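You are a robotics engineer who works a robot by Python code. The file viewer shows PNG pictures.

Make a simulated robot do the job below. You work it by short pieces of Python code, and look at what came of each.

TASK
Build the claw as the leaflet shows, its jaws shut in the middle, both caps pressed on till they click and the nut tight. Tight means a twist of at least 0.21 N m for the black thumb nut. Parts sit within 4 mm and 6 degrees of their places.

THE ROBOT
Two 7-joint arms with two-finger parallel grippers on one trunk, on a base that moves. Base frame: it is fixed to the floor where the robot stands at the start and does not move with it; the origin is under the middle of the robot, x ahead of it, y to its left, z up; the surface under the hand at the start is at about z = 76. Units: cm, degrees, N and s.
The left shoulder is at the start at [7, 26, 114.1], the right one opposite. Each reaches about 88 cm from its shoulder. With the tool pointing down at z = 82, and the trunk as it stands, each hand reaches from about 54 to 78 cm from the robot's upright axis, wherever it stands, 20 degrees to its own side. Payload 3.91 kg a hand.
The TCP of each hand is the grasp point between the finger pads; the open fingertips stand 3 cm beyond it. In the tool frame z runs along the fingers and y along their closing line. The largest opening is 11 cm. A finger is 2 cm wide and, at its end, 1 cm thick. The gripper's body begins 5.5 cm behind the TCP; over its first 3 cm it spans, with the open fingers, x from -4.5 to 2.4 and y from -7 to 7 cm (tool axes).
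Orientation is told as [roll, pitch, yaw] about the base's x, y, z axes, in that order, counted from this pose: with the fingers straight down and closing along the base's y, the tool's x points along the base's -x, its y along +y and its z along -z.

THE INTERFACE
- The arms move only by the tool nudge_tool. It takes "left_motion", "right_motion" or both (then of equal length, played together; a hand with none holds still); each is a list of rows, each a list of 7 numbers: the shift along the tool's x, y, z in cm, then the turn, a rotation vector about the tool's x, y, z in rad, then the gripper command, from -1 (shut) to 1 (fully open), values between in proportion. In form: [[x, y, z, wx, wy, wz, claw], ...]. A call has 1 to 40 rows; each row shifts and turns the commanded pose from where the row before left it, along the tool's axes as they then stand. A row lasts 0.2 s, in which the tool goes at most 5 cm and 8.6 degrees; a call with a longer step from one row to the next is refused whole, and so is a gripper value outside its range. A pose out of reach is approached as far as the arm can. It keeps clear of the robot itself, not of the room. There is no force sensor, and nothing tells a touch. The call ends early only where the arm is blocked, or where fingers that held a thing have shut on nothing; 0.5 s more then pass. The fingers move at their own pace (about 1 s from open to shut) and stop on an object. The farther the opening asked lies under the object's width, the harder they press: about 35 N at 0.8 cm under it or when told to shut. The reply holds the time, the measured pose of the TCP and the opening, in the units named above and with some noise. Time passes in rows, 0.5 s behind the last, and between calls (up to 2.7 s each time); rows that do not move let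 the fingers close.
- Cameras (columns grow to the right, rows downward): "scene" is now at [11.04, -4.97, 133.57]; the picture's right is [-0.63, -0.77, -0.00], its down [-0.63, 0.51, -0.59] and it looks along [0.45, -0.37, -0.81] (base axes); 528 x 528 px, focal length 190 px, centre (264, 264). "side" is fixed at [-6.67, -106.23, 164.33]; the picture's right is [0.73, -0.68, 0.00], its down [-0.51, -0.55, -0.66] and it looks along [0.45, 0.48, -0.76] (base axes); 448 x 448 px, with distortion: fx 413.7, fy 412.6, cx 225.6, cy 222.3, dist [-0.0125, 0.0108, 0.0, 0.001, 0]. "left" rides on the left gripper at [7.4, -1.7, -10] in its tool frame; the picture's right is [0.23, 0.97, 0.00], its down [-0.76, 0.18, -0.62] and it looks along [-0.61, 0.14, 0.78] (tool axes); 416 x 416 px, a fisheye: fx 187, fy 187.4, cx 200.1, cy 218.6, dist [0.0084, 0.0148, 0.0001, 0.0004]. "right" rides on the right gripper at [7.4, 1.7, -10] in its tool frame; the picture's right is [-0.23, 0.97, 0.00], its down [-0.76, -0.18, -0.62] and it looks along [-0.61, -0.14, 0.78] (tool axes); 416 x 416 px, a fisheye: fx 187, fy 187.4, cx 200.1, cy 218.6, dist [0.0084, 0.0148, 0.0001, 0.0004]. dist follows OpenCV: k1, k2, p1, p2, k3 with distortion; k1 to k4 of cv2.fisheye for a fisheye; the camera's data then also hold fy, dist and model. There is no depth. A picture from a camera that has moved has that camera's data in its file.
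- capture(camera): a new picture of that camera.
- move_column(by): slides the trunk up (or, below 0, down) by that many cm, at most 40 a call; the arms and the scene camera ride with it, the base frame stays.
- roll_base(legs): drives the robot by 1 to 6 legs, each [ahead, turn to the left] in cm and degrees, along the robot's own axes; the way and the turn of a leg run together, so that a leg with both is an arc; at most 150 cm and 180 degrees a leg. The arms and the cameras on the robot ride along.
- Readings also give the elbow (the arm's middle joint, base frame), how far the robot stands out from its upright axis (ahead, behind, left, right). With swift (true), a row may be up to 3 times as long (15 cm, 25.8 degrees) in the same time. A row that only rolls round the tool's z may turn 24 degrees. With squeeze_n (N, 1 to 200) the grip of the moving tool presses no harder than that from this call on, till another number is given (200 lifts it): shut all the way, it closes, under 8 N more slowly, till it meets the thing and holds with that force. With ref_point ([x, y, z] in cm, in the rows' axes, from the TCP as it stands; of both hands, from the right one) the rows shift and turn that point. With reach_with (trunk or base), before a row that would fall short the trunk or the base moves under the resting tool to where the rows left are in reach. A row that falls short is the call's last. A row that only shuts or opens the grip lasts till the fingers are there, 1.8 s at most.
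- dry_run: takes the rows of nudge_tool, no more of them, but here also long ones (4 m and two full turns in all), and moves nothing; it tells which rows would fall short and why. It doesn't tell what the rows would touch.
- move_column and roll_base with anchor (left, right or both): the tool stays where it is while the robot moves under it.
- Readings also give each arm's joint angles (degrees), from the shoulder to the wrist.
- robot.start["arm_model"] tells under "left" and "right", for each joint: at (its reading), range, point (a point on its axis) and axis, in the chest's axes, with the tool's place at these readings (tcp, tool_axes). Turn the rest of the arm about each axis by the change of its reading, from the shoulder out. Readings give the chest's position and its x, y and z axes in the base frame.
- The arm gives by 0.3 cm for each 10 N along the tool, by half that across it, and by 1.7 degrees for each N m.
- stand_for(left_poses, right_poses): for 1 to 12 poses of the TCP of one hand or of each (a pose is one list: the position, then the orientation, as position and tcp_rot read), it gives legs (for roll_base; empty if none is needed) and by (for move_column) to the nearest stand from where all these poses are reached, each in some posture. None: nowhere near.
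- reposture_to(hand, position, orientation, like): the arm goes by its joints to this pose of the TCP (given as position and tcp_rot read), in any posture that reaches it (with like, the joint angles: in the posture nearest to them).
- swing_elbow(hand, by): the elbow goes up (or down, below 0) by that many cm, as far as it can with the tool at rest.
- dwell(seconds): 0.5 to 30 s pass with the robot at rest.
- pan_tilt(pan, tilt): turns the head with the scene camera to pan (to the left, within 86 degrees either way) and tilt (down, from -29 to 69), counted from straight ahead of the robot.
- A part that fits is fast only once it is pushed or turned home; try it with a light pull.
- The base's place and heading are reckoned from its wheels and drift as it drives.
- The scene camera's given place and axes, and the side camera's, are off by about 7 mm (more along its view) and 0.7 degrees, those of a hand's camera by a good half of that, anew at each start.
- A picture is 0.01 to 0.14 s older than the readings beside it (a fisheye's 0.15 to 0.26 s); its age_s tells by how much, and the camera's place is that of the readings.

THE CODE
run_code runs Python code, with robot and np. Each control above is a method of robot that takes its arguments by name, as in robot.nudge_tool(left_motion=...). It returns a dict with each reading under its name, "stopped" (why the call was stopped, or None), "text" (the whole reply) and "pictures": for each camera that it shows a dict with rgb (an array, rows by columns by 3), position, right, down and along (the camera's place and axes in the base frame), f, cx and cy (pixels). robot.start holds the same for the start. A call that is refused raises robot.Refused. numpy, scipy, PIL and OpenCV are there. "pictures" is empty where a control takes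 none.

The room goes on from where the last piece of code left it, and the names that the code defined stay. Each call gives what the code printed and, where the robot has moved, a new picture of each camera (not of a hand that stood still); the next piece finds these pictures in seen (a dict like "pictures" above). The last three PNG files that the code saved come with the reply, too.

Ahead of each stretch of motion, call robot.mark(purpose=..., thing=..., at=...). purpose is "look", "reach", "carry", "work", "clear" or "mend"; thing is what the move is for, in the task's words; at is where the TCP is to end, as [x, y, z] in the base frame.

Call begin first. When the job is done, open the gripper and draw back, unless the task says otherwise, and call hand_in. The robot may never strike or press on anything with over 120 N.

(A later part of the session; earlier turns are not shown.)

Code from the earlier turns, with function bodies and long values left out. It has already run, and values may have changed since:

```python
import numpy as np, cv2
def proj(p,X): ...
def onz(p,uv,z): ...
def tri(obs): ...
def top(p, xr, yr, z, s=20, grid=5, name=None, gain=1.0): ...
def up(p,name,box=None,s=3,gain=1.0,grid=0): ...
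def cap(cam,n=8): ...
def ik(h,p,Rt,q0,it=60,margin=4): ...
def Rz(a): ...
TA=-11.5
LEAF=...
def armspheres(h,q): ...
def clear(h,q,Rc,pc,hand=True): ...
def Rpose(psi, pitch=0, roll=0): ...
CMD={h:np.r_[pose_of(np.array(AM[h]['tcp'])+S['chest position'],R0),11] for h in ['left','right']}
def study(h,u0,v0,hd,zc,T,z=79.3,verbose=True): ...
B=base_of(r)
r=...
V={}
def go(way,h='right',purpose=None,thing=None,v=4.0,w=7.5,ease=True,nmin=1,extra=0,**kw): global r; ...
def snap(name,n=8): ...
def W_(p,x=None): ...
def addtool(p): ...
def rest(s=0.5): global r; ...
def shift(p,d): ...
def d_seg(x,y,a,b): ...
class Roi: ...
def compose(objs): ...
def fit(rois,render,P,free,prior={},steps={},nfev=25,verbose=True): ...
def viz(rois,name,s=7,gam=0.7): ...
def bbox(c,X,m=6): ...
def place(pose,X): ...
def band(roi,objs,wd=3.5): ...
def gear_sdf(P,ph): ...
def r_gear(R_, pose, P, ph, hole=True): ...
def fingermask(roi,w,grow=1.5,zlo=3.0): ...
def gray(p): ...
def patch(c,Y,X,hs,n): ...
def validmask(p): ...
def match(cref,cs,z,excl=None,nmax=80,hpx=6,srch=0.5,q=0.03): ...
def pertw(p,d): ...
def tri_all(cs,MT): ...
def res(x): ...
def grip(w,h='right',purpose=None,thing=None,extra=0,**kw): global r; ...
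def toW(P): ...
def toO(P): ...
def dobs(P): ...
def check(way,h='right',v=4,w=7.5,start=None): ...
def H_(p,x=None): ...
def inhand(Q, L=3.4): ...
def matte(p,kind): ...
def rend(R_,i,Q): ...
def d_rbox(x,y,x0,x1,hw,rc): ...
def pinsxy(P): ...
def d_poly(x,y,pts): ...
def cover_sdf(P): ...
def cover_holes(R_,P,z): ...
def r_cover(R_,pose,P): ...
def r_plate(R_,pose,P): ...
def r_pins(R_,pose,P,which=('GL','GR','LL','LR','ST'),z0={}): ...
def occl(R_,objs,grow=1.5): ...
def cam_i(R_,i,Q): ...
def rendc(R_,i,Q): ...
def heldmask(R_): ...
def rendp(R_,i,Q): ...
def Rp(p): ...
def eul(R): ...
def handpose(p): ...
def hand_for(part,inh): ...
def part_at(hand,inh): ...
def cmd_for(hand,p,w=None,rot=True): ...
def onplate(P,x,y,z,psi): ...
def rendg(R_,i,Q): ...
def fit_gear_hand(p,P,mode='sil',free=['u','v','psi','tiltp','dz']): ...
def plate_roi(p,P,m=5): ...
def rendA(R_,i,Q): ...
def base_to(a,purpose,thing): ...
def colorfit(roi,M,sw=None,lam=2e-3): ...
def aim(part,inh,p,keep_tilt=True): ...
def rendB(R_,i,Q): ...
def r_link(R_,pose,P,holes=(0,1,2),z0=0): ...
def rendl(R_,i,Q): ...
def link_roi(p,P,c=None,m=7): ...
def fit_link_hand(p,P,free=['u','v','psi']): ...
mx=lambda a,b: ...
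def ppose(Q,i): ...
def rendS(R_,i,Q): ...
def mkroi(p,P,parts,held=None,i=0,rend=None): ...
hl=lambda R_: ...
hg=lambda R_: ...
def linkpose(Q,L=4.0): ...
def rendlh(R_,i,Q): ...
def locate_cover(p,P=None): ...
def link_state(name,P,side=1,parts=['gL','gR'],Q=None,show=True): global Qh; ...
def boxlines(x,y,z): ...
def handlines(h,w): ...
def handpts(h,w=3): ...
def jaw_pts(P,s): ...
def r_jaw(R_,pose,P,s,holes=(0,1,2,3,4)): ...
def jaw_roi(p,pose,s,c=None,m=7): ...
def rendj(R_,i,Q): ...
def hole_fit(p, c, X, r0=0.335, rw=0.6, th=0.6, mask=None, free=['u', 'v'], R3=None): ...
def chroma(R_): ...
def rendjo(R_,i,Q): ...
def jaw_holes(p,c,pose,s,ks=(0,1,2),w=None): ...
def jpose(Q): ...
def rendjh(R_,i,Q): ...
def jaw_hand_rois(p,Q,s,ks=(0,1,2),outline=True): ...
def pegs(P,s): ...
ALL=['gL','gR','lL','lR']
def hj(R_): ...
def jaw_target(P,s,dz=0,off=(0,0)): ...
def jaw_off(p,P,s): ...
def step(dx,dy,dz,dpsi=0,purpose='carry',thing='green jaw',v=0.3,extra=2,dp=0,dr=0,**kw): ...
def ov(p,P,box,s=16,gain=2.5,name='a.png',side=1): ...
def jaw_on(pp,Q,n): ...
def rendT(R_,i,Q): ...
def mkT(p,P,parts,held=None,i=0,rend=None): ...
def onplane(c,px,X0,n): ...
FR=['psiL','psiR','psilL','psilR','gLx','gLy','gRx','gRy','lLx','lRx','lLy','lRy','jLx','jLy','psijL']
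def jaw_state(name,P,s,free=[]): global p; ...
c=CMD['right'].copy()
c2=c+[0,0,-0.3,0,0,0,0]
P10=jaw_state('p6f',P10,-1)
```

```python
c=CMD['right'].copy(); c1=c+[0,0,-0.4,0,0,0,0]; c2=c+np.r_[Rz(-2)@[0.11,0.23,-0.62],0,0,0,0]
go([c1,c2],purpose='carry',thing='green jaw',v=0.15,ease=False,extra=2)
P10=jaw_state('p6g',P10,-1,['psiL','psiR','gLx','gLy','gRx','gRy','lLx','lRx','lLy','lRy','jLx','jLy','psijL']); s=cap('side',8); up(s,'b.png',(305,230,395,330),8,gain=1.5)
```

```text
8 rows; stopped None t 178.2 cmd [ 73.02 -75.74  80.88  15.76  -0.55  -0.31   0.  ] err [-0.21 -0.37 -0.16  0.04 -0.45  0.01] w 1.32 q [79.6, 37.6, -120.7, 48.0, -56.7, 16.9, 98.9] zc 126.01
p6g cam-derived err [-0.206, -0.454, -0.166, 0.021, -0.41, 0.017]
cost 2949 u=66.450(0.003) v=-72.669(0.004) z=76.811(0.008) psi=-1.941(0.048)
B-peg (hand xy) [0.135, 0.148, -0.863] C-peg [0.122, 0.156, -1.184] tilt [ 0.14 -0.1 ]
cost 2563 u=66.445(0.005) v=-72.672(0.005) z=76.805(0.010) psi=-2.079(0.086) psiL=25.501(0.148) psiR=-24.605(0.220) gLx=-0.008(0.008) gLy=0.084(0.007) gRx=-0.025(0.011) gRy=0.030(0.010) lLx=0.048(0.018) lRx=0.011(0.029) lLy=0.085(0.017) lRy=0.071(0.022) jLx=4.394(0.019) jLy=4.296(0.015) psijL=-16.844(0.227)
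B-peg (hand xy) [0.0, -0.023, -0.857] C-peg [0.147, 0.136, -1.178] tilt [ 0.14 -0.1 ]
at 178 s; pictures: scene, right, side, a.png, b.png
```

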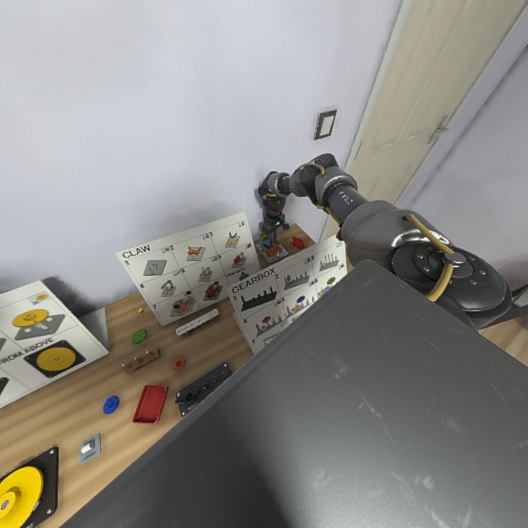

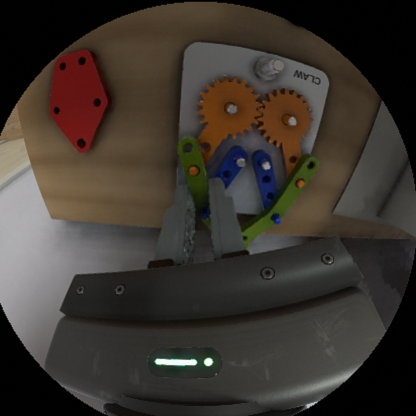

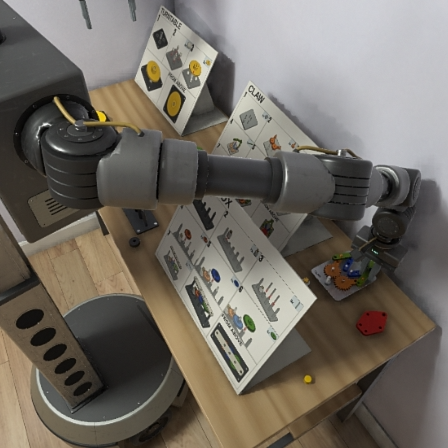

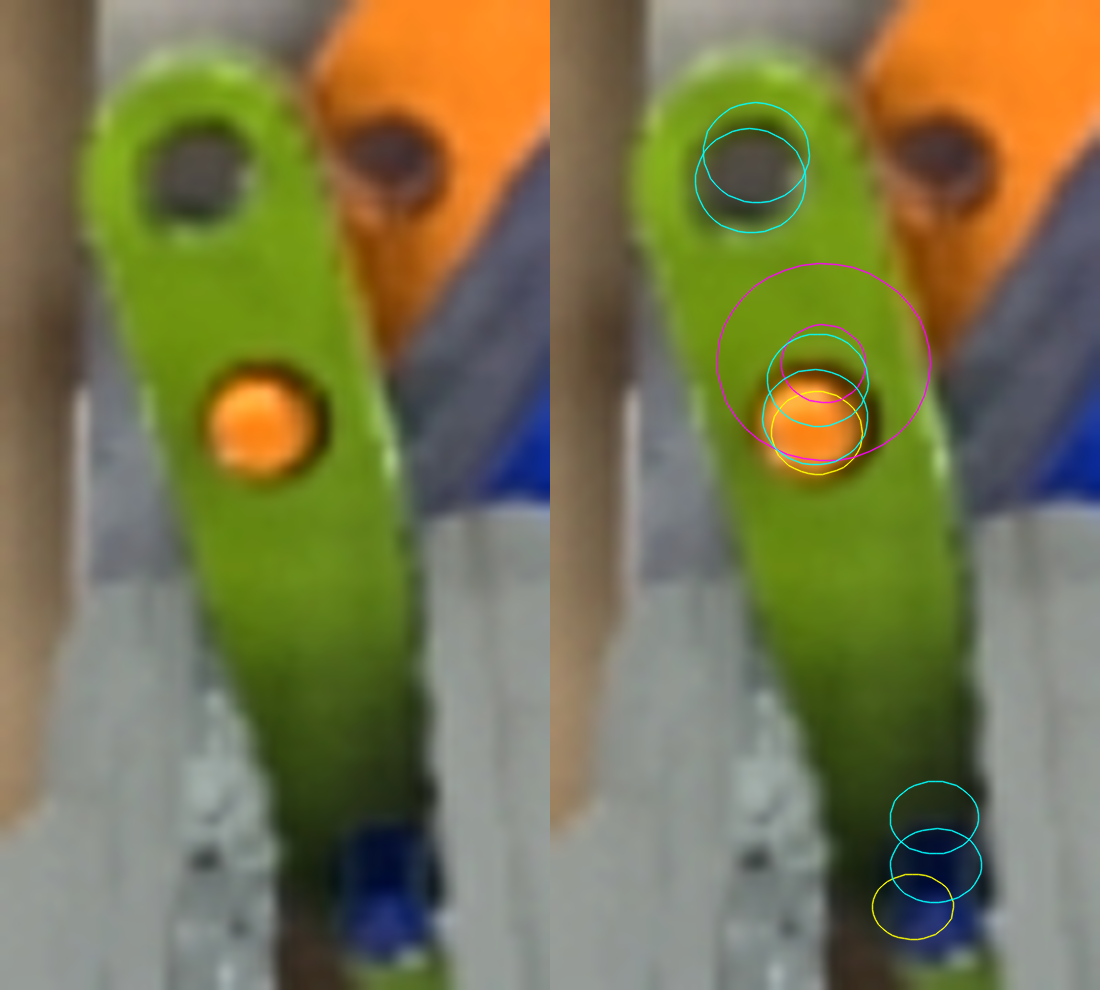

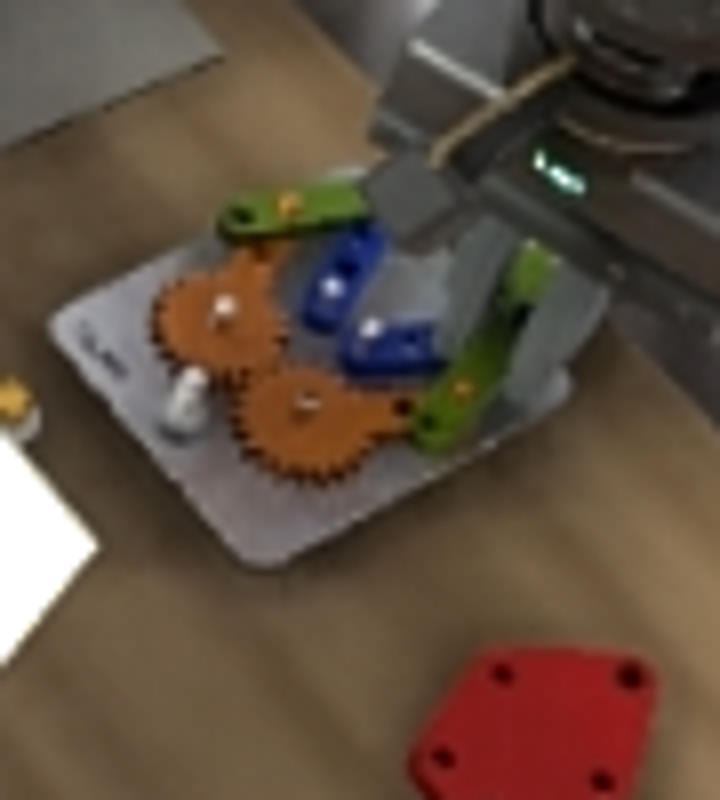

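```python
for hd in (7.2,0,-8,-15,-22,-30):
    print('heading',hd); study('right',B[0],B[1],hd,126.0,{'c2 p%d ps%d'%(pt,ps):(44.2,-88.2,ps,pt,0) for pt,ps in[(6,90),(10,90),(10,60)]},79.2)
s=cap('side',16); up(s,'b.png',(230,330,350,420),8,gain=1.2)
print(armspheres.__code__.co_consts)
```

```text
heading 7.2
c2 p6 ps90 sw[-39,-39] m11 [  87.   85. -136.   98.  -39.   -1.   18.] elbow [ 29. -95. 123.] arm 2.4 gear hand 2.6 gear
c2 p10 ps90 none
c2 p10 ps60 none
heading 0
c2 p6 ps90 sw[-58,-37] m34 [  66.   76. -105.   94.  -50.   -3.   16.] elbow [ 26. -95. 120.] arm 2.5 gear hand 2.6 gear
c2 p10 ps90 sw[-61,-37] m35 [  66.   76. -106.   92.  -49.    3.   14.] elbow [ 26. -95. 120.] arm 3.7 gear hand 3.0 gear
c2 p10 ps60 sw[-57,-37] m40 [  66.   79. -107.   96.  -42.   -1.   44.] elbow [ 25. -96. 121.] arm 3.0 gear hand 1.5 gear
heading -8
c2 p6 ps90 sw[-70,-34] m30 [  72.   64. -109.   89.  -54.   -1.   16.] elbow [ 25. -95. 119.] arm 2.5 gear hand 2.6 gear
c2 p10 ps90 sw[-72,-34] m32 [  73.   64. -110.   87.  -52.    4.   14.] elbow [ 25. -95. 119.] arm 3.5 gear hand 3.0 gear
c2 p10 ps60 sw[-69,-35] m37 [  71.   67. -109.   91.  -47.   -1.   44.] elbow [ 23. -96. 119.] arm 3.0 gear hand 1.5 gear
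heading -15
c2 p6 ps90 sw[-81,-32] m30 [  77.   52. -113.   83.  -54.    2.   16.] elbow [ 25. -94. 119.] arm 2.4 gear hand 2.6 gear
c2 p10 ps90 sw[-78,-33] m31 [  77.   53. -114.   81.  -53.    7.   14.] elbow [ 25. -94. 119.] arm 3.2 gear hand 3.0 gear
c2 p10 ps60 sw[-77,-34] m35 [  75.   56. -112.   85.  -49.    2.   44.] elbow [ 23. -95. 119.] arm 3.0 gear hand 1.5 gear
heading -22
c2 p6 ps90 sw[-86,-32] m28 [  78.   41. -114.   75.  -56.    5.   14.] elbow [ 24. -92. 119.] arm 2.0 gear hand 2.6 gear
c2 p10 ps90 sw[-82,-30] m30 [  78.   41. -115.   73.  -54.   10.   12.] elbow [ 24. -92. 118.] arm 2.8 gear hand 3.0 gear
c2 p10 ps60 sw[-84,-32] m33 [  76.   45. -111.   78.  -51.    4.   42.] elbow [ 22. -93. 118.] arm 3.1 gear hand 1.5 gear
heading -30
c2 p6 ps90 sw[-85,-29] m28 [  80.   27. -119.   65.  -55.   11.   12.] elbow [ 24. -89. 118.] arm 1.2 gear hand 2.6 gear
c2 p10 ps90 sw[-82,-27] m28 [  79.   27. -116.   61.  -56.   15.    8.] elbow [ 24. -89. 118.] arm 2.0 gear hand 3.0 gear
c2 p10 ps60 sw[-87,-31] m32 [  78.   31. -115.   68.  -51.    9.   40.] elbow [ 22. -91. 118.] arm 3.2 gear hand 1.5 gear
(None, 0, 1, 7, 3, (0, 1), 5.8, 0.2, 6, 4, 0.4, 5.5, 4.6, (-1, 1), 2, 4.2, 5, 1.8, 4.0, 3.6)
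at 178 s; pictures: b.png
```

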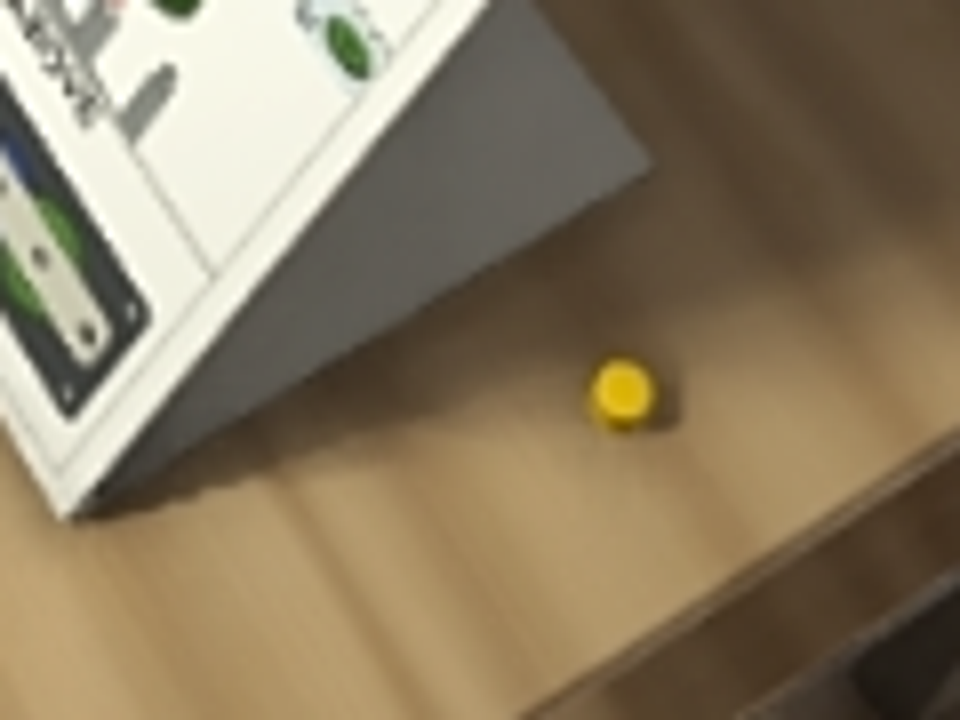

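```python
for hd in (3,0,-4,-8):
    print('heading',hd)
    study('right',B[0],B[1],hd,126.0,{'capR':(74.1,-75.8,15,7,0),'capL':(74.2,-69.9,-10,7,0)},80.8)
    study('right',B[0],B[1],hd,126.0,{'c2hi':(50,-91,60,7,0),'c2hi2':(58,-88,40,7,0)},88)
    study('right',B[0],B[1],hd,126.0,{'nut%d'%ps:(28.1,-35.5,ps,0,0) for ps in(180,225,270)},79.2)
```

```text
heading 3
capR sw[-72,-24] m32 [  78.   35. -115.   48.  -52.   12.   98.] elbow [ 50. -77. 118.] arm 3.1 wall hand 2.1 wall
capL sw[-83,-25] m31 [  80.   31. -116.   55.  -53.    5.  132.] elbow [ 51. -75. 119.] arm 3.4 wall hand 2.4 wall
c2hi sw[-66,-52] m24 [  89.   82. -115.   93.  -60.    4.   44.] elbow [ 27. -96. 125.] arm 5.9 gear hand 3.8 gear
c2hi2 sw[-74,-42] m26 [  93.   70. -121.   86.  -55.    6.   70.] elbow [ 35. -93. 125.] arm 8.1 gear hand 7.4 gear
nut180 sw[-67,-67] m7 [  69.  -16. -127.  123.  -75.  -34.   54.] elbow [ 49. -45. 112.] arm 2.5 gear hand 2.8 gear
nut225 sw[-59,-59] m3 [  74.  -20. -133.  123.  -66.  -32.   10.] elbow [ 49. -42. 114.] arm 4.5 gear hand 3.3 gear
nut270 sw[-67,-67] m7 [  69.  -16. -127.  123.  -75.  -34.  -36.] elbow [ 49. -45. 112.] arm 2.5 gear hand 4.1 gear
heading 0
capR sw[-56,-23] m30 [  78.   29. -117.   41.  -52.   16.   96.] elbow [ 49. -75. 117.] arm 3.1 wall hand 2.1 wall
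capL sw[-78,-24] m30 [  79.   26. -117.   49.  -54.    8.  130.] elbow [ 50. -73. 118.] arm 3.3 claw hand 2.4 wall
c2hi sw[-67,-45] m23 [  86.   77. -110.   91.  -61.    4.   44.] elbow [ 27. -96. 124.] arm 5.9 gear hand 3.8 gear
c2hi2 sw[-78,-39] m27 [  92.   65. -120.   83.  -56.    6.   70.] elbow [ 35. -92. 125.] arm 8.1 gear hand 7.4 gear
nut180 sw[-69,-69] m7 [  68.  -16. -125.  121.  -76.  -33.   50.] elbow [ 48. -46. 111.] arm 2.2 gear hand 2.8 gear
nut225 sw[-62,-62] m3 [  73.  -20. -130.  122.  -68.  -32.    6.] elbow [ 49. -44. 114.] arm 4.0 gear hand 3.3 gear
nut270 sw[-69,-69] m7 [  68.  -16. -125.  121.  -76.  -33.  -40.] elbow [ 48. -46. 111.] arm 2.2 gear hand 4.1 gear
heading -4
capR sw[-21,1] m25 [  77.   19. -122.   28.  -52.   24.   94.] elbow [ 49. -72. 116.] arm 3.1 wall hand 2.1 wall
capL sw[-61,-21] m29 [  78.   17. -118.   38.  -55.   12.  126.] elbow [ 49. -71. 117.] arm 2.7 claw hand 2.3 wall
c2hi sw[-72,-42] m26 [  93.   70. -120.   89.  -58.    6.   46.] elbow [ 27. -95. 125.] arm 5.9 gear hand 3.8 gear
c2hi2 sw[-79,-36] m27 [  91.   58. -120.   80.  -55.    8.   70.] elbow [ 34. -92. 125.] arm 8.1 gear hand 7.4 gear
nut180 sw[-77,-64] m3 [  72.  -20. -129.  120.  -69.  -30.   46.] elbow [ 47. -47. 114.] arm 4.1 gear hand 2.8 gear
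nut225 sw[-70,-70] m6 [  68.  -17. -124.  119.  -76.  -31.    0.] elbow [ 47. -48. 111.] arm 2.1 gear hand 3.3 gear
nut270 sw[-77,-64] m3 [  72.  -20. -129.  120.  -69.  -30.  -44.] elbow [ 47. -47. 114.] arm 4.1 gear hand 4.1 gear
heading -8
capR sw[-3,17] m5 [  76.    8. -142.   18.  -41.   41.  106.] elbow [ 47. -69. 114.] arm 3.2 wall hand 2.0 wall
capL sw[-15,13] m20 [  76.    5. -127.   22.  -53.   24.  124.] elbow [ 48. -66. 115.] arm 1.2 claw hand 2.3 wall
c2hi sw[-76,-39] m26 [  91.   63. -118.   86.  -58.    7.   46.] elbow [ 27. -95. 125.] arm 5.9 gear hand 3.8 gear
c2hi2 sw[-84,-36] m26 [  89.   51. -116.   75.  -58.    9.   68.] elbow [ 34. -91. 124.] arm 8.0 gear hand 7.4 gear
nut180 sw[-72,-72] m5 [  67.  -18. -123.  117.  -77.  -30.   40.] elbow [ 46. -50. 111.] arm 1.8 gear hand 2.8 gear
nut225 sw[-78,-66] m2 [  71.  -21. -127.  117.  -71.  -29.   -4.] elbow [ 46. -49. 113.] arm 3.9 gear hand 3.3 gear
nut270 sw[-72,-72] m5 [  67.  -18. -123.  117.  -77.  -30.  -50.] elbow [ 46. -50. 111.] arm 1.8 gear hand 4.1 gear
at 178 s; pictures: none, as the robot has not moved
```

```python
for n in('j1a','l2a','l2b'):
    q=V[n]; I=q['rgb'].astype(float); m=(I[...,0]>1.02*I[...,1])&(I[...,0]<1.5*I[...,1])&(I[...,2]<0.25*I[...,1])&(I[...,1]>60)
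    nl,lab,st,ce=cv2.connectedComponentsWithStats(m.astype(np.uint8))
    print(n,[(st[k,4],onz(W_(q),ce[k],76.6)) for k in range(1,nl) if st[k,4]>15 and abs(onz(W_(q),ce[k],76.6)[0]-69.5)<3], q['cmd'])
for hd in (25,35,45,55):
    print('heading',hd)
    study('right',B[0],B[1],hd,126.0,{'c1 %d'%ps:(69.5,-11.3,ps,7,0) for ps in(25,35,45,55)},79.2)
top(W_(V['l2a']),(60,82),(-22,0),76.6,36,2,'a.png',1.4)
top(W_(V['j1a']),(56,82),(-24,2),76.6,32,2,'b.png',1.4)
```

```text
j1a [] [ 61.83 -13.66 108.7   73.3    0.1    0.1    3.2 ]
l2a [] [ 56.49 -85.18  82.68  72.43   0.48   0.17   3.2 ]
l2b [] [ 56.47 -84.86  78.95  72.46   0.3   -0.42   0.  ]
heading 25
c1 25 sw[-65,-18] m15 [ 65.  -8. -61.  19. -64. -39. 100.] elbow [ 54. -32. 112.] arm 0.3 claw hand 0.6 claw
c1 35 sw[-70,-21] m16 [ 64.  -7. -60.  21. -64. -38.  90.] elbow [ 54. -33. 111.] arm -0.1 claw hand 1.5 claw
c1 45 sw[-70,-22] m16 [ 64.  -7. -60.  21. -65. -37.  80.] elbow [ 54. -33. 111.] arm -0.3 claw hand 2.2 claw
c1 55 sw[-65,-22] m16 [ 65.  -7. -61.  20. -65. -34.  70.] elbow [ 54. -33. 112.] arm -0.4 claw hand 1.7 claw
heading 35
c1 25 sw[-96,-29] m24 [  76.   10. -110.   56.  -60.   -5.  148.] elbow [ 62. -33. 116.] arm 2.6 claw hand 0.6 claw
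c1 35 sw[-97,-27] m28 [  78.   10. -116.   59.  -56.   -1.  142.] elbow [ 62. -33. 117.] arm 2.1 claw hand 1.5 claw
c1 45 sw[-96,-28] m30 [  79.   11. -116.   59.  -54.   -0.  132.] elbow [ 62. -33. 117.] arm 1.7 claw hand 2.2 claw
c1 55 sw[-95,-28] m30 [  79.   12. -117.   59.  -53.    1.  122.] elbow [ 62. -34. 117.] arm 1.3 claw hand 1.7 claw
heading 45
c1 25 sw[-89,-37] m19 [ 72.  28. -99.  71. -65. -16. 152.] elbow [ 66. -34. 115.] arm 2.5 claw hand 0.6 claw
c1 35 sw[-92,-29] m25 [  76.   28. -109.   74.  -59.  -11.  146.] elbow [ 67. -34. 117.] arm 2.0 claw hand 1.4 claw
c1 45 sw[-91,-29] m30 [  78.   28. -114.   75.  -54.   -8.  138.] elbow [ 67. -34. 118.] arm 1.6 claw hand 2.2 claw
c1 55 sw[-90,-31] m31 [  79.   28. -115.   75.  -53.   -6.  128.] elbow [ 67. -34. 118.] arm 1.2 claw hand 1.7 claw
heading 55
c1 25 sw[-89,-43] m16 [ 66.  44. -90.  84. -68. -22. 156.] elbow [ 69. -34. 114.] arm 2.4 claw hand 0.6 claw
c1 35 sw[-87,-32] m22 [  73.   44. -105.   86.  -59.  -16.  150.] elbow [ 70. -34. 117.] arm 2.0 claw hand 1.4 claw
c1 45 sw[-90,-32] m30 [  77.   44. -113.   87.  -54.  -13.  142.] elbow [ 70. -33. 118.] arm 1.5 claw hand 2.2 claw
c1 55 sw[-88,-34] m32 [  78.   44. -114.   87.  -52.  -12.  132.] elbow [ 70. -33. 119.] arm 1.2 claw hand 1.7 claw
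at 178 s; pictures: a.png, b.png
```

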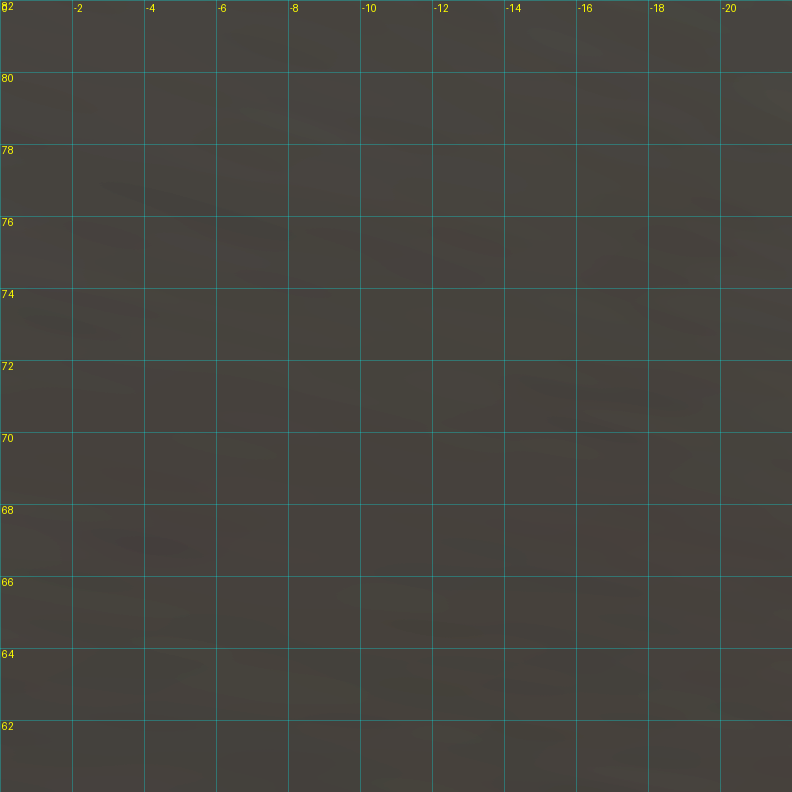

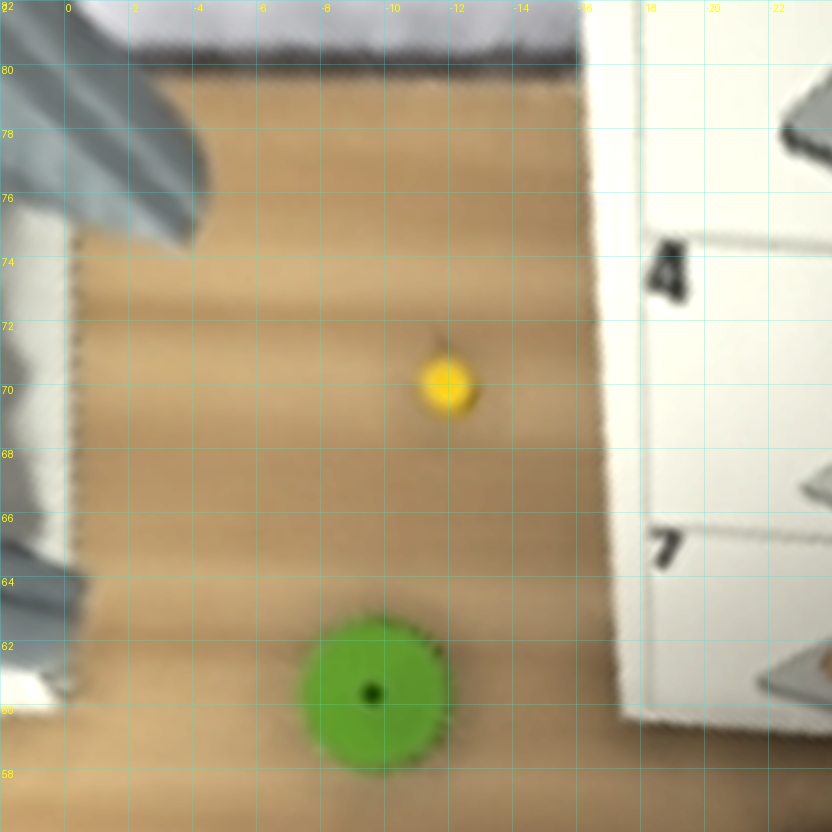

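```python
for hd in (38,):
    for pt,rl in[(2.5,0),(3.5,0),(3,-3)]:
        print(pt,rl); study('right',B[0],B[1],hd,126.0,{'c1 %d'%ps:(69.75,-12,ps,pt,rl) for ps in(35,40,45,50,55,270,283,300)},79.2)
study('right',B[0],B[1],0,126.0,{'capL%d %d'%(ps,pt):(74.2,-69.9,ps,pt,0) for ps in(-15,10,35) for pt in(2,3,4)},80.8)
# leaflet left edge check from j1a
c=W_(V['j1a']); L=LEAF['claw']; n=np.cross(L[1]-L[0],L[2]-L[0]); print([onplane(c,np.array(px)/2,L[0],n) for px in[(403,213),(280,305),(168,401)]])
for n in ('l2a','l1b'):
    q=V[n]; X=[44.2,-88.2,76.7] if n=='l2a' else [69.6,-11.7,76.7]; x,y=proj(W_(q),np.array(X)).round().astype(int); up(q,('a' if n=='l2a' else 'b')+'.png',(x-25,y-25,x+25,y+25),12,1.2)
```

```text
2.5 0
c1 35 sw[-93,-26] m27 [  80.   14. -120.   60.  -56.    5.  144.] elbow [ 63. -32. 118.] arm 1.4 claw hand 2.0 claw
c1 40 sw[-91,-27] m28 [  80.   14. -118.   60.  -56.    4.  138.] elbow [ 63. -32. 118.] arm 1.4 claw hand 2.3 claw
c1 45 sw[-93,-26] m27 [  80.   14. -120.   60.  -55.    5.  134.] elbow [ 63. -32. 118.] arm 1.3 claw hand 2.5 claw
c1 50 sw[-91,-27] m28 [  80.   14. -119.   60.  -56.    5.  128.] elbow [ 63. -32. 118.] arm 1.2 claw hand 2.0 claw
c1 55 sw[-92,-26] m27 [  79.   14. -117.   59.  -57.    4.  122.] elbow [ 63. -33. 118.] arm 1.2 claw hand 1.4 claw
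c1 270 sw[-82,-24] m24 [  80.   10. -121.   52.  -60.   11.  -94.] elbow [ 62. -30. 118.] arm 2.3 claw hand 1.4 turn
c1 283 sw[-83,-23] m25 [  80.   10. -122.   53.  -59.   10. -106.] elbow [ 62. -30. 118.] arm 2.4 claw hand 1.1 turn
c1 300 sw[-84,-25] m25 [  80.   10. -122.   54.  -58.    9. -122.] elbow [ 62. -30. 118.] arm 2.4 claw hand 1.3 turn
3.5 0
c1 35 sw[-92,-27] m28 [  80.   14. -119.   61.  -56.    3.  144.] elbow [ 63. -32. 118.] arm 1.4 claw hand 1.8 claw
c1 40 sw[-94,-28] m28 [  79.   15. -117.   61.  -56.    2.  138.] elbow [ 63. -33. 118.] arm 1.3 claw hand 2.1 claw
c1 45 sw[-92,-27] m28 [  80.   15. -119.   61.  -55.    3.  134.] elbow [ 63. -33. 118.] arm 1.2 claw hand 2.4 claw
c1 50 sw[-93,-28] m28 [  79.   15. -118.   61.  -56.    3.  128.] elbow [ 63. -33. 118.] arm 1.1 claw hand 1.9 claw
c1 55 sw[-91,-27] m28 [  80.   15. -119.   61.  -54.    4.  124.] elbow [ 63. -33. 118.] arm 1.0 claw hand 1.4 claw
c1 270 sw[-82,-23] m24 [  80.    9. -122.   51.  -60.   12.  -94.] elbow [ 61. -29. 118.] arm 2.6 claw hand 1.2 turn
c1 283 sw[-84,-22] m24 [  80.    9. -123.   52.  -60.   11. -106.] elbow [ 61. -29. 118.] arm 2.7 claw hand 0.9 turn
c1 300 sw[-84,-24] m24 [  80.    9. -123.   54.  -59.    9. -122.] elbow [ 62. -30. 118.] arm 2.7 claw hand 1.2 turn
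3 -3
c1 35 sw[-91,-25] m25 [  80.   12. -119.   59.  -59.    3.  144.] elbow [ 63. -31. 118.] arm 2.4 claw hand 1.8 claw
c1 40 sw[-90,-25] m27 [  80.   12. -120.   59.  -57.    3.  140.] elbow [ 63. -31. 118.] arm 2.3 claw hand 2.1 claw
c1 45 sw[-92,-26] m26 [  80.   13. -119.   60.  -58.    2.  134.] elbow [ 63. -32. 118.] arm 2.2 claw hand 2.4 claw
c1 50 sw[-91,-25] m27 [  80.   13. -120.   60.  -57.    2.  130.] elbow [ 63. -32. 118.] arm 2.1 claw hand 2.3 claw
c1 55 sw[-93,-26] m27 [  79.   14. -118.   60.  -57.    1.  124.] elbow [ 63. -32. 118.] arm 2.0 claw hand 1.8 claw
c1 270 sw[-70,-23] m24 [  79.    8. -123.   48.  -60.   16.  -96.] elbow [ 61. -29. 117.] arm 2.2 claw hand 1.6 turn
c1 283 sw[-73,-22] m23 [  80.    8. -124.   48.  -60.   16. -108.] elbow [ 61. -29. 117.] arm 2.5 claw hand 1.1 turn
c1 300 sw[-76,-23] m23 [  80.    8. -124.   49.  -60.   15. -124.] elbow [ 61. -29. 118.] arm 2.7 claw hand 1.0 turn
capL-15 2 sw[-31,-18] m26 [  78.   20. -119.   36.  -58.   18.  130.] elbow [ 51. -70. 117.] arm 1.6 wall hand 1.7 wall
capL-15 3 sw[-54,-20] m27 [  79.   21. -120.   40.  -57.   16.  132.] elbow [ 51. -71. 118.] arm 1.9 wall hand 1.8 wall
capL-15 4 sw[-63,-21] m27 [  79.   22. -118.   42.  -57.   13.  132.] elbow [ 51. -71. 118.] arm 2.3 wall hand 1.9 wall
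capL10 2 sw[-31,-11] m26 [  79.   20. -121.   37.  -57.   19.  106.] elbow [ 51. -70. 117.] arm 1.6 wall hand 1.8 wall
capL10 3 sw[-51,-21] m27 [  79.   22. -119.   40.  -57.   16.  106.] elbow [ 51. -71. 117.] arm 1.9 wall hand 1.9 wall
capL10 4 sw[-61,-22] m28 [  79.   23. -119.   43.  -55.   15.  108.] elbow [ 51. -72. 118.] arm 2.3 wall hand 2.0 wall
capL35 2 sw[-28,-6] m27 [  78.   20. -120.   36.  -57.   20.   80.] elbow [ 51. -70. 117.] arm 1.5 wall hand 1.3 wall
capL35 3 sw[-34,-21] m27 [  78.   21. -119.   38.  -57.   18.   80.] elbow [ 51. -71. 117.] arm 1.7 wall hand 1.4 wall
capL35 4 sw[-51,-21] m28 [  78.   23. -117.   40.  -56.   17.   80.] elbow [ 51. -71. 117.] arm 2.0 wall hand 1.5 wall
[array([ 59.53, -17.43,  75.68]), array([ 69.62, -17.7 ,  92.88]), array([ 74.9 , -18.29, 101.94])]
at 178 s; pictures: a.png, b.png
```

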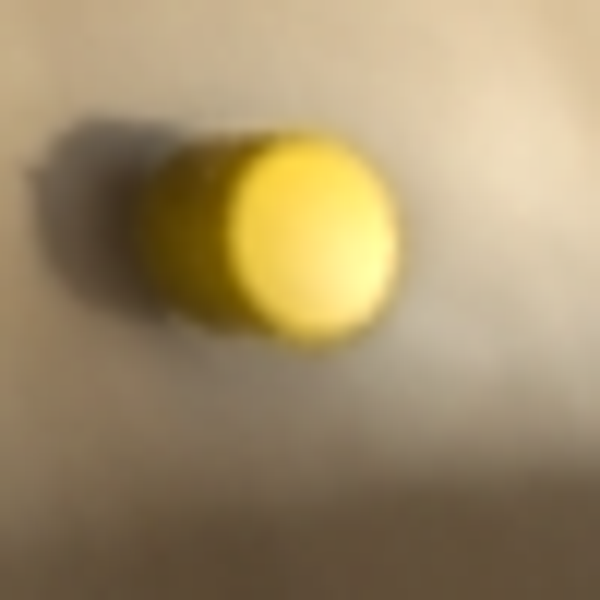

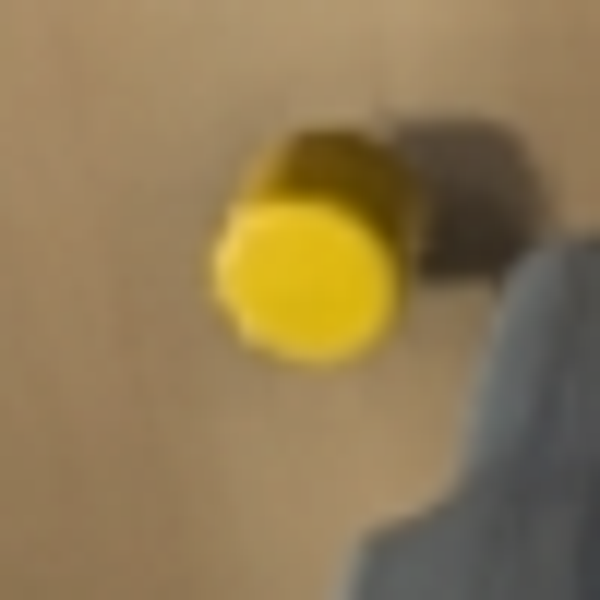

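```python
grip(1.75,purpose='clear',thing='green jaw')
c0=CMD['right'].copy()
way=[c0+[0,0,1.0,0,0,0,0],c0+[0,0,2.6,0,0,0,0],[72.3,-74.6,88,12,0.5,0,3.2]]
if check(way):
    go(way,purpose='clear',thing='green jaw',v=2.0,extra=2); p=snap('p6h',12); up(p,'a.png',(130,70,300,240),6,gain=1.6)
```

```text
grip 1.72 None 179.9 [-0.13 -0.39 -0.11  0.14 -0.45  0.11]
arm (np.float64(1.8), 'wall', [73.0, -76.0, 82.0]) hand (np.float64(2.3), 'wall', [73.0, -76.0, 82.0]) q [  89.   45. -117.   64.  -64.   11.  107.] (2, 'every row is in reach')
7 rows; stopped None t 181.4 cmd [ 72.3 -74.6  88.   12.    0.5  -0.    3.2] err [-0.14 -0.44 -0.28  0.2  -0.5   0.2 ] w 3.22 q [89.0, 44.1, -118.6, 63.4, -62.9, 12.2, 107.1] zc 126.02
p6h cam-derived err [-0.239, -0.43, -0.289, 0.332, -0.431, 0.264]
at 181 s; pictures: scene, right, side, a.png
```

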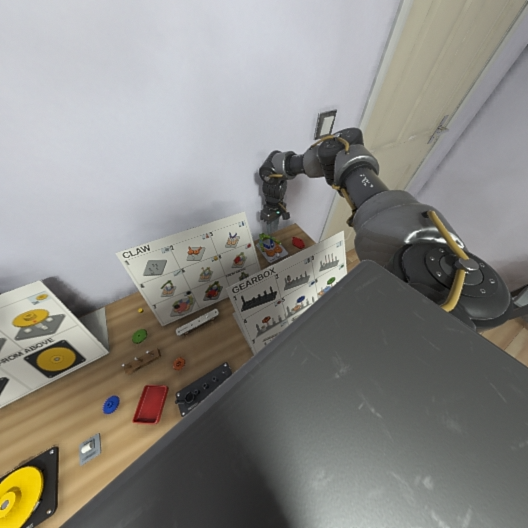

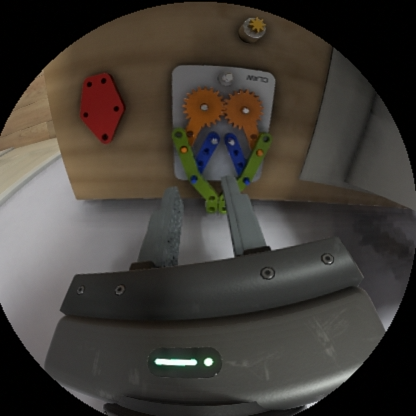

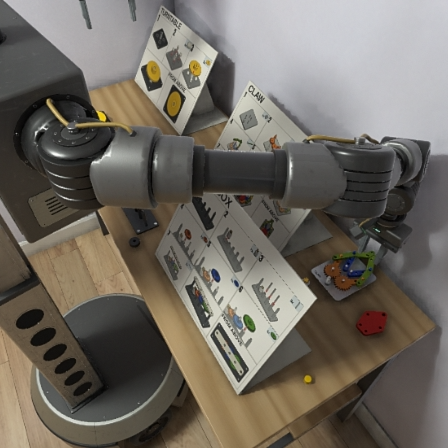

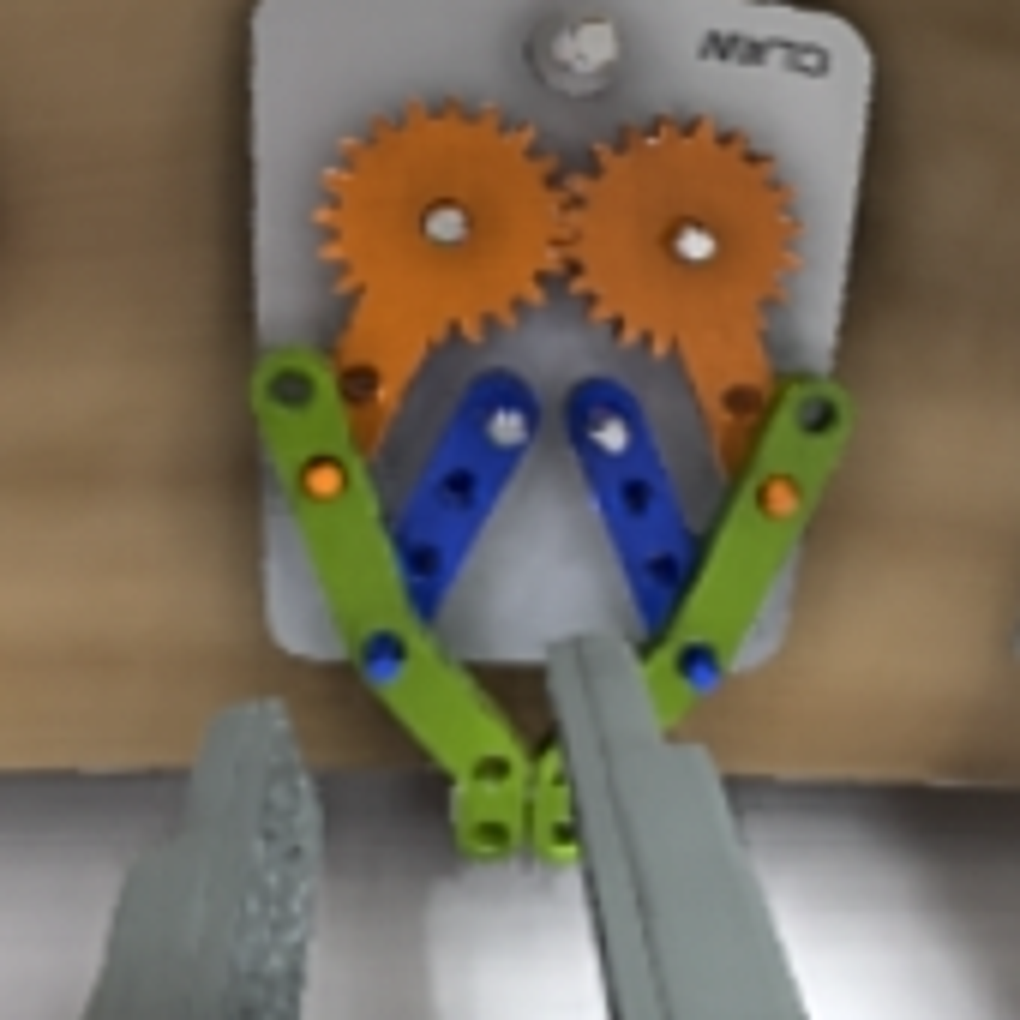

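```python
PARTS=ALL+['jL','jR']
P=dict(P10,gLz=0.72,gRz=0.72,lLz=0.7,lRz=0.7,jLz=1.45,jRz=1.45,G_gpg=1.08,L_lpg=1.4,G_th=0.7,L_th=0.7,J_th=0.7,jRx=4.33,jRy=-4.03,psijR=17.8,psilR=-25,jLx=4.3,jLy=4.08,gLy=0.02,gRy=-0.02,pinh=1.8)
for it in range(3):
    R_=mkT(p,P,PARTS); P=fit([R_],rendT,P,['u','v','z','psi'],verbose=it==2)
FR2=FR+['jRx','jRy','psijR']
P11=fit([R_],rendT,P,['u','v','z','psi']+FR2); viz([R_],'a.png',6)
def gaps(P):
    P0=dict(P,u=0,v=0,psi=0); jl=jaw_on(P0,P,'L'); jr=jaw_on(P0,P,'R')
    print('left face y',[round(place(jl,[x,-y,0])[1]-.71,2) for x,y in[(6.83,1.31),(8.37,.812)]],'right face y',[round(place(jr,[x,y,0])[1]+.71,2) for x,y in[(6.83,1.31),(8.37,.812)]])
gaps(P11)
way=[[70.5,-72,100,10,0.5,0,3.2],[68,-67.5,107.5,8,1,-1,3.2],[66.3,-55.5,108.7,6,1.5,-2,3.2]]
if check(way):
    go(way,purpose='reach',thing='yellow cap')
    if not r['stopped']:
        base_to(42,'reach','yellow cap'); p=snap('c1a',6); up(p,'b.png',None,2)
```

```text
cost 1629 u=66.384(0.006) v=-72.580(0.006) z=76.729(0.017) psi=-2.170(0.065)
cost 1520 u=66.379(0.007) v=-72.578(0.008) z=76.709(0.022) psi=-2.176(0.127) psiL=25.884(0.280) psiR=-24.345(0.310) psilL=25.983(0.664) psilR=-24.113(0.793) gLx=-0.007(0.015) gLy=-0.003(0.014) gRx=-0.013(0.017) gRy=-0.010(0.017) lLx=0.059(0.034) lRx=0.013(0.039) lLy=0.068(0.037) lRy=-0.046(0.040) jLx=4.327(0.028) jLy=4.125(0.021) psijL=-17.054(0.313) jRx=4.361(0.031) jRy=-4.014(0.027) psijR=17.632(0.300)
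left face y [np.float64(0.16), np.float64(0.18)] right face y [np.float64(0.01), np.float64(0.01)]
arm (np.float64(3.0), 'wall', [72.0, -75.0, 89.0]) hand (np.float64(3.4), 'wall', [72.0, -75.0, 89.0]) q [ 117.   34. -118.  100.  -76.   18.  154.] (9, 'every row is in reach')
10 rows; stopped None t 183.9 cmd [ 66.3 -55.5 108.7   6.    1.5  -2.    3.2] err [ 0.01 -0.6  -0.2   0.2  -0.7   0.2 ] w 3.22 q [118.1, 33.1, -120.0, 99.4, -74.0, 19.1, 153.7] zc 125.98
stopped None t 186.9
left [  9.38  21.15 118.24 124.7    0.2   -0.1 ] w 11.0 q [144.7, 47.0, -129.0, 123.2, -75.2, 31.2, -127.2] el [-15.  19. 147.]
right [ 66.17 -11.15 108.55  48.8    0.9   -1.8 ] w 3.22 q [118.1, 33.3, -119.9, 99.6, -74.0, 19.1, 153.7] el [ 67. -34. 141.]
base [  8.59 -33.95] 49.6 chest z 126.02
cmd [ 65.93 -11.56 108.7   48.4    1.5   -2.     3.2 ]
c1a cam-derived err [0.235, 0.287, -0.053, 0.527, -0.664, 0.144]
at 187 s; pictures: scene, right, left, side, a.png, b.png
```

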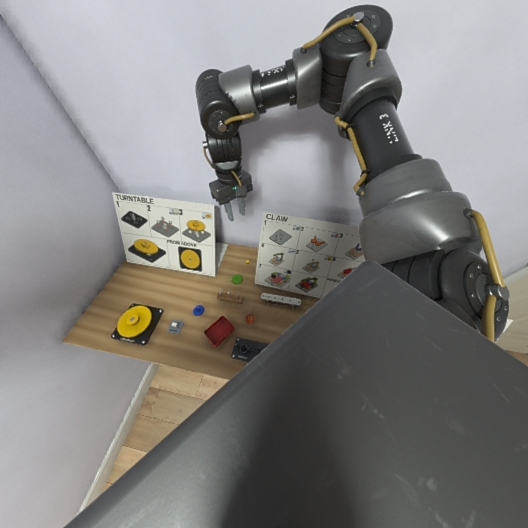

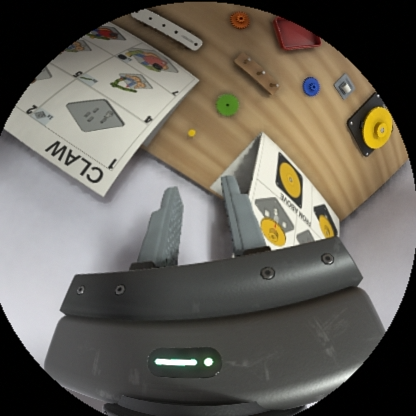

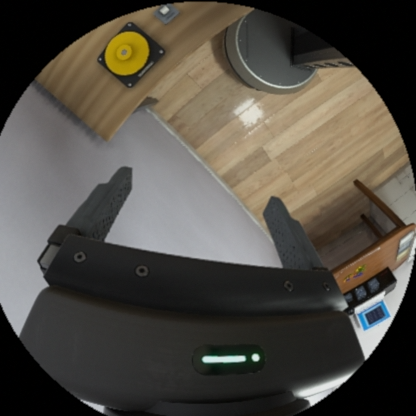

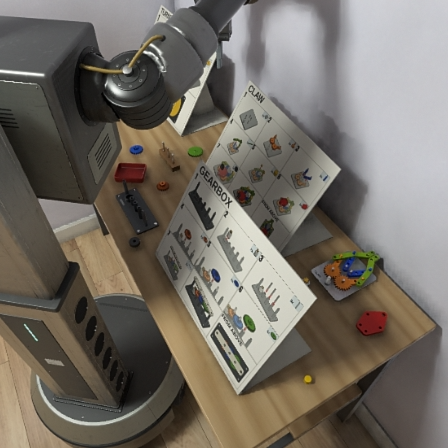

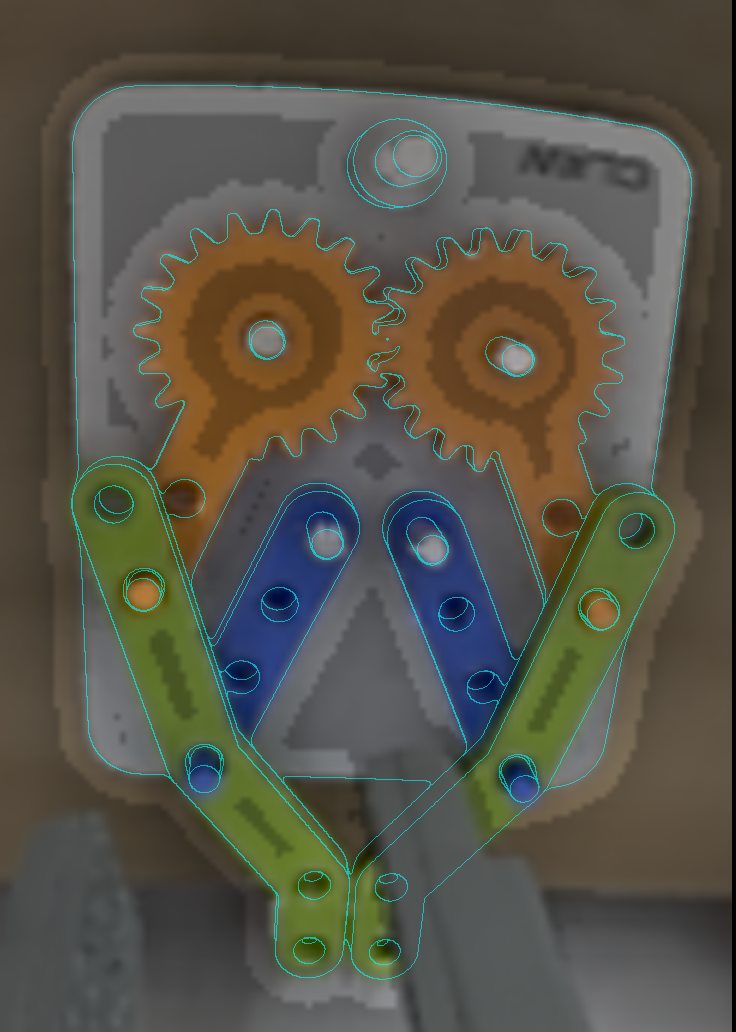

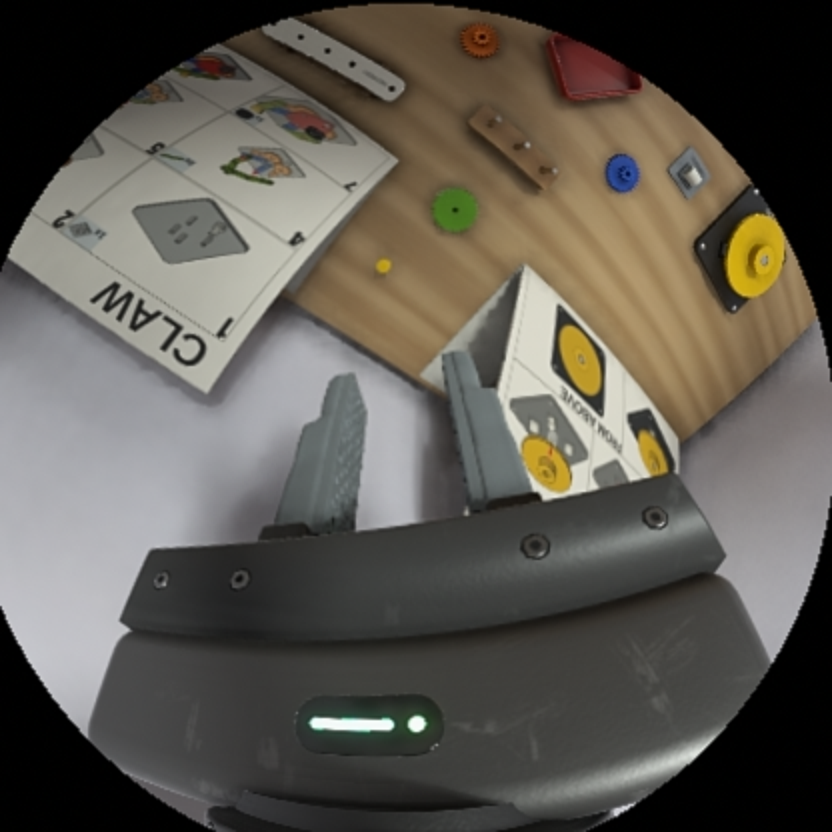

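```python
c=W_(p); X=onz(c,np.array((383.5,266.5))/2-.25,76.7); print('cap',X)
print('leaflet corners',onz(c,np.array((398,160))/2,76.1),tri([(c,np.array((210,394))/2),(W_(V['j1a']),np.array((168,401))/2)]),onplane(c,np.array((210,394))/2,L[0],n:=np.cross(L[1]-L[0],L[2]-L[0])))
t=cmd_for([X[0],X[1]+0.3,82.3,43,3,-3],p,3.2); print(t)
way=[t+[-2,1.0,16,3,-0.5,0,0],t+[-0.3,0.3,4,0,0,0,0],t]
ok=check(way)
```

```text
cap [ 69.96 -12.    76.7 ]
leaflet corners [ 59.53 -17.5   76.1 ] (array([ 74.43, -18.37, 102.45]), [0.3862703022103474, 0.37032069955894353]) [ 74.92 -18.46 102.  ]
[ 69.73 -11.99  82.35  42.47   3.66  -3.14   3.2 ]
arm (np.float64(3.2), 'claw', [70.0, -12.0, 82.0]) hand (np.float64(0.7), 'claw', [70.0, -12.0, 83.0]) q [  88.   30. -128.   82.  -53.   -1.  150.] (7, 'every row is in reach')
at 187 s; pictures: scene, side
```

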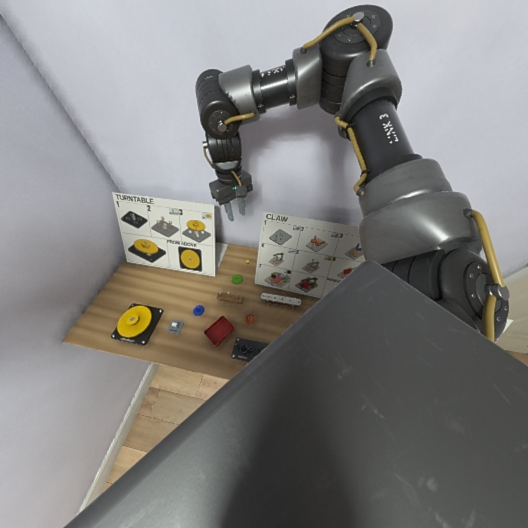

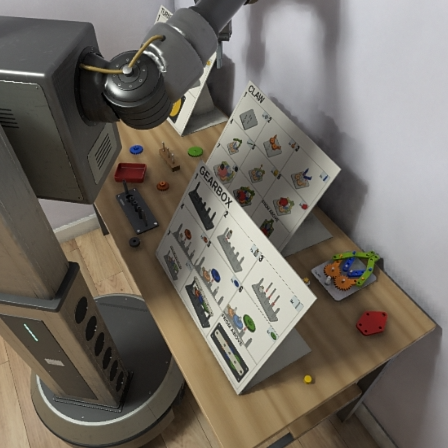

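```python
LEAF0={k:v.copy() for k,v in LEAF.items()}
Rc=Rz(B[2]); pc=np.array([B[0],B[1],126.0])
for ps in(35,43,50,56):
  for dv in(0,0.6,1.2):
    q=np.array(r['right_joint angles']); row=[]
    for z in(100,94,90,87,85,83,81.5,80.3,79.1):
        q,n_,_=ik('right',Rc.T@(np.array([69.96,-12.3+dv,z])-pc),Rz(-B[2]-TA)@Rpose(ps,3,-3),q,margin=8); a,b=clear('right',q,Rc,pc); row.append('%.1f/%.1f'%(a[0],b[0]))
    print(ps,dv,row)
```

```text
35 0 ['6.4/3.2', '6.0/1.8', '5.3/0.4', '4.3/0.2', '3.7/0.2', '3.2/0.2', '2.6/0.9', '2.2/1.3', '1.8/1.8']
35 0.6 ['6.6/3.8', '6.3/2.3', '5.8/0.9', '4.8/0.8', '4.3/0.8', '3.6/0.8', '3.1/1.1', '2.7/1.6', '2.3/2.1']
35 1.2 ['6.8/4.4', '6.5/2.7', '6.3/1.4', '5.3/1.4', '4.8/1.4', '4.0/1.4', '3.5/1.6', '3.2/2.0', '2.8/2.4']
43 0 ['6.4/3.3', '6.0/1.6', '5.2/0.5', '4.2/0.5', '3.6/0.5', '3.0/0.9', '2.5/1.4', '2.0/1.9', '1.6/2.3']
43 0.6 ['6.5/3.9', '6.2/2.0', '5.7/1.1', '4.7/1.1', '4.1/1.1', '3.5/1.3', '2.9/1.8', '2.5/2.2', '2.1/2.7']
43 1.2 ['6.7/4.5', '6.4/2.4', '6.2/1.7', '5.2/1.6', '4.6/1.6', '3.9/1.8', '3.4/2.2', '3.0/2.6', '2.7/3.1']
50 0 ['6.3/3.5', '6.0/1.3', '5.1/0.7', '4.1/0.7', '3.5/0.8', '2.9/1.4', '2.3/1.9', '1.9/2.3', '1.5/1.9']
50 0.6 ['6.5/4.1', '6.2/1.8', '5.6/1.3', '4.6/1.3', '4.0/1.3', '3.3/1.8', '2.8/2.3', '2.4/2.7', '2.0/2.3']
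50 1.2 ['6.7/4.7', '6.4/2.3', '6.1/1.9', '5.1/1.9', '4.5/1.9', '3.8/2.3', '3.2/2.8', '2.9/3.1', '2.5/2.6']
56 0 ['6.3/3.8', '5.9/1.3', '5.1/1.1', '4.0/1.0', '3.4/1.3', '2.8/1.9', '2.2/2.3', '1.8/1.8', '1.4/1.3']
56 0.6 ['6.5/4.4', '6.1/1.8', '5.5/1.7', '4.5/1.6', '3.9/1.8', '3.2/2.3', '2.6/2.7', '2.2/2.1', '1.8/1.6']
56 1.2 ['6.7/4.7', '6.3/2.4', '6.0/2.3', '5.0/2.2', '4.4/2.3', '3.6/2.8', '3.1/2.9', '2.7/2.4', '2.4/1.9']
at 187 s; pictures: none, as the robot has not moved
```

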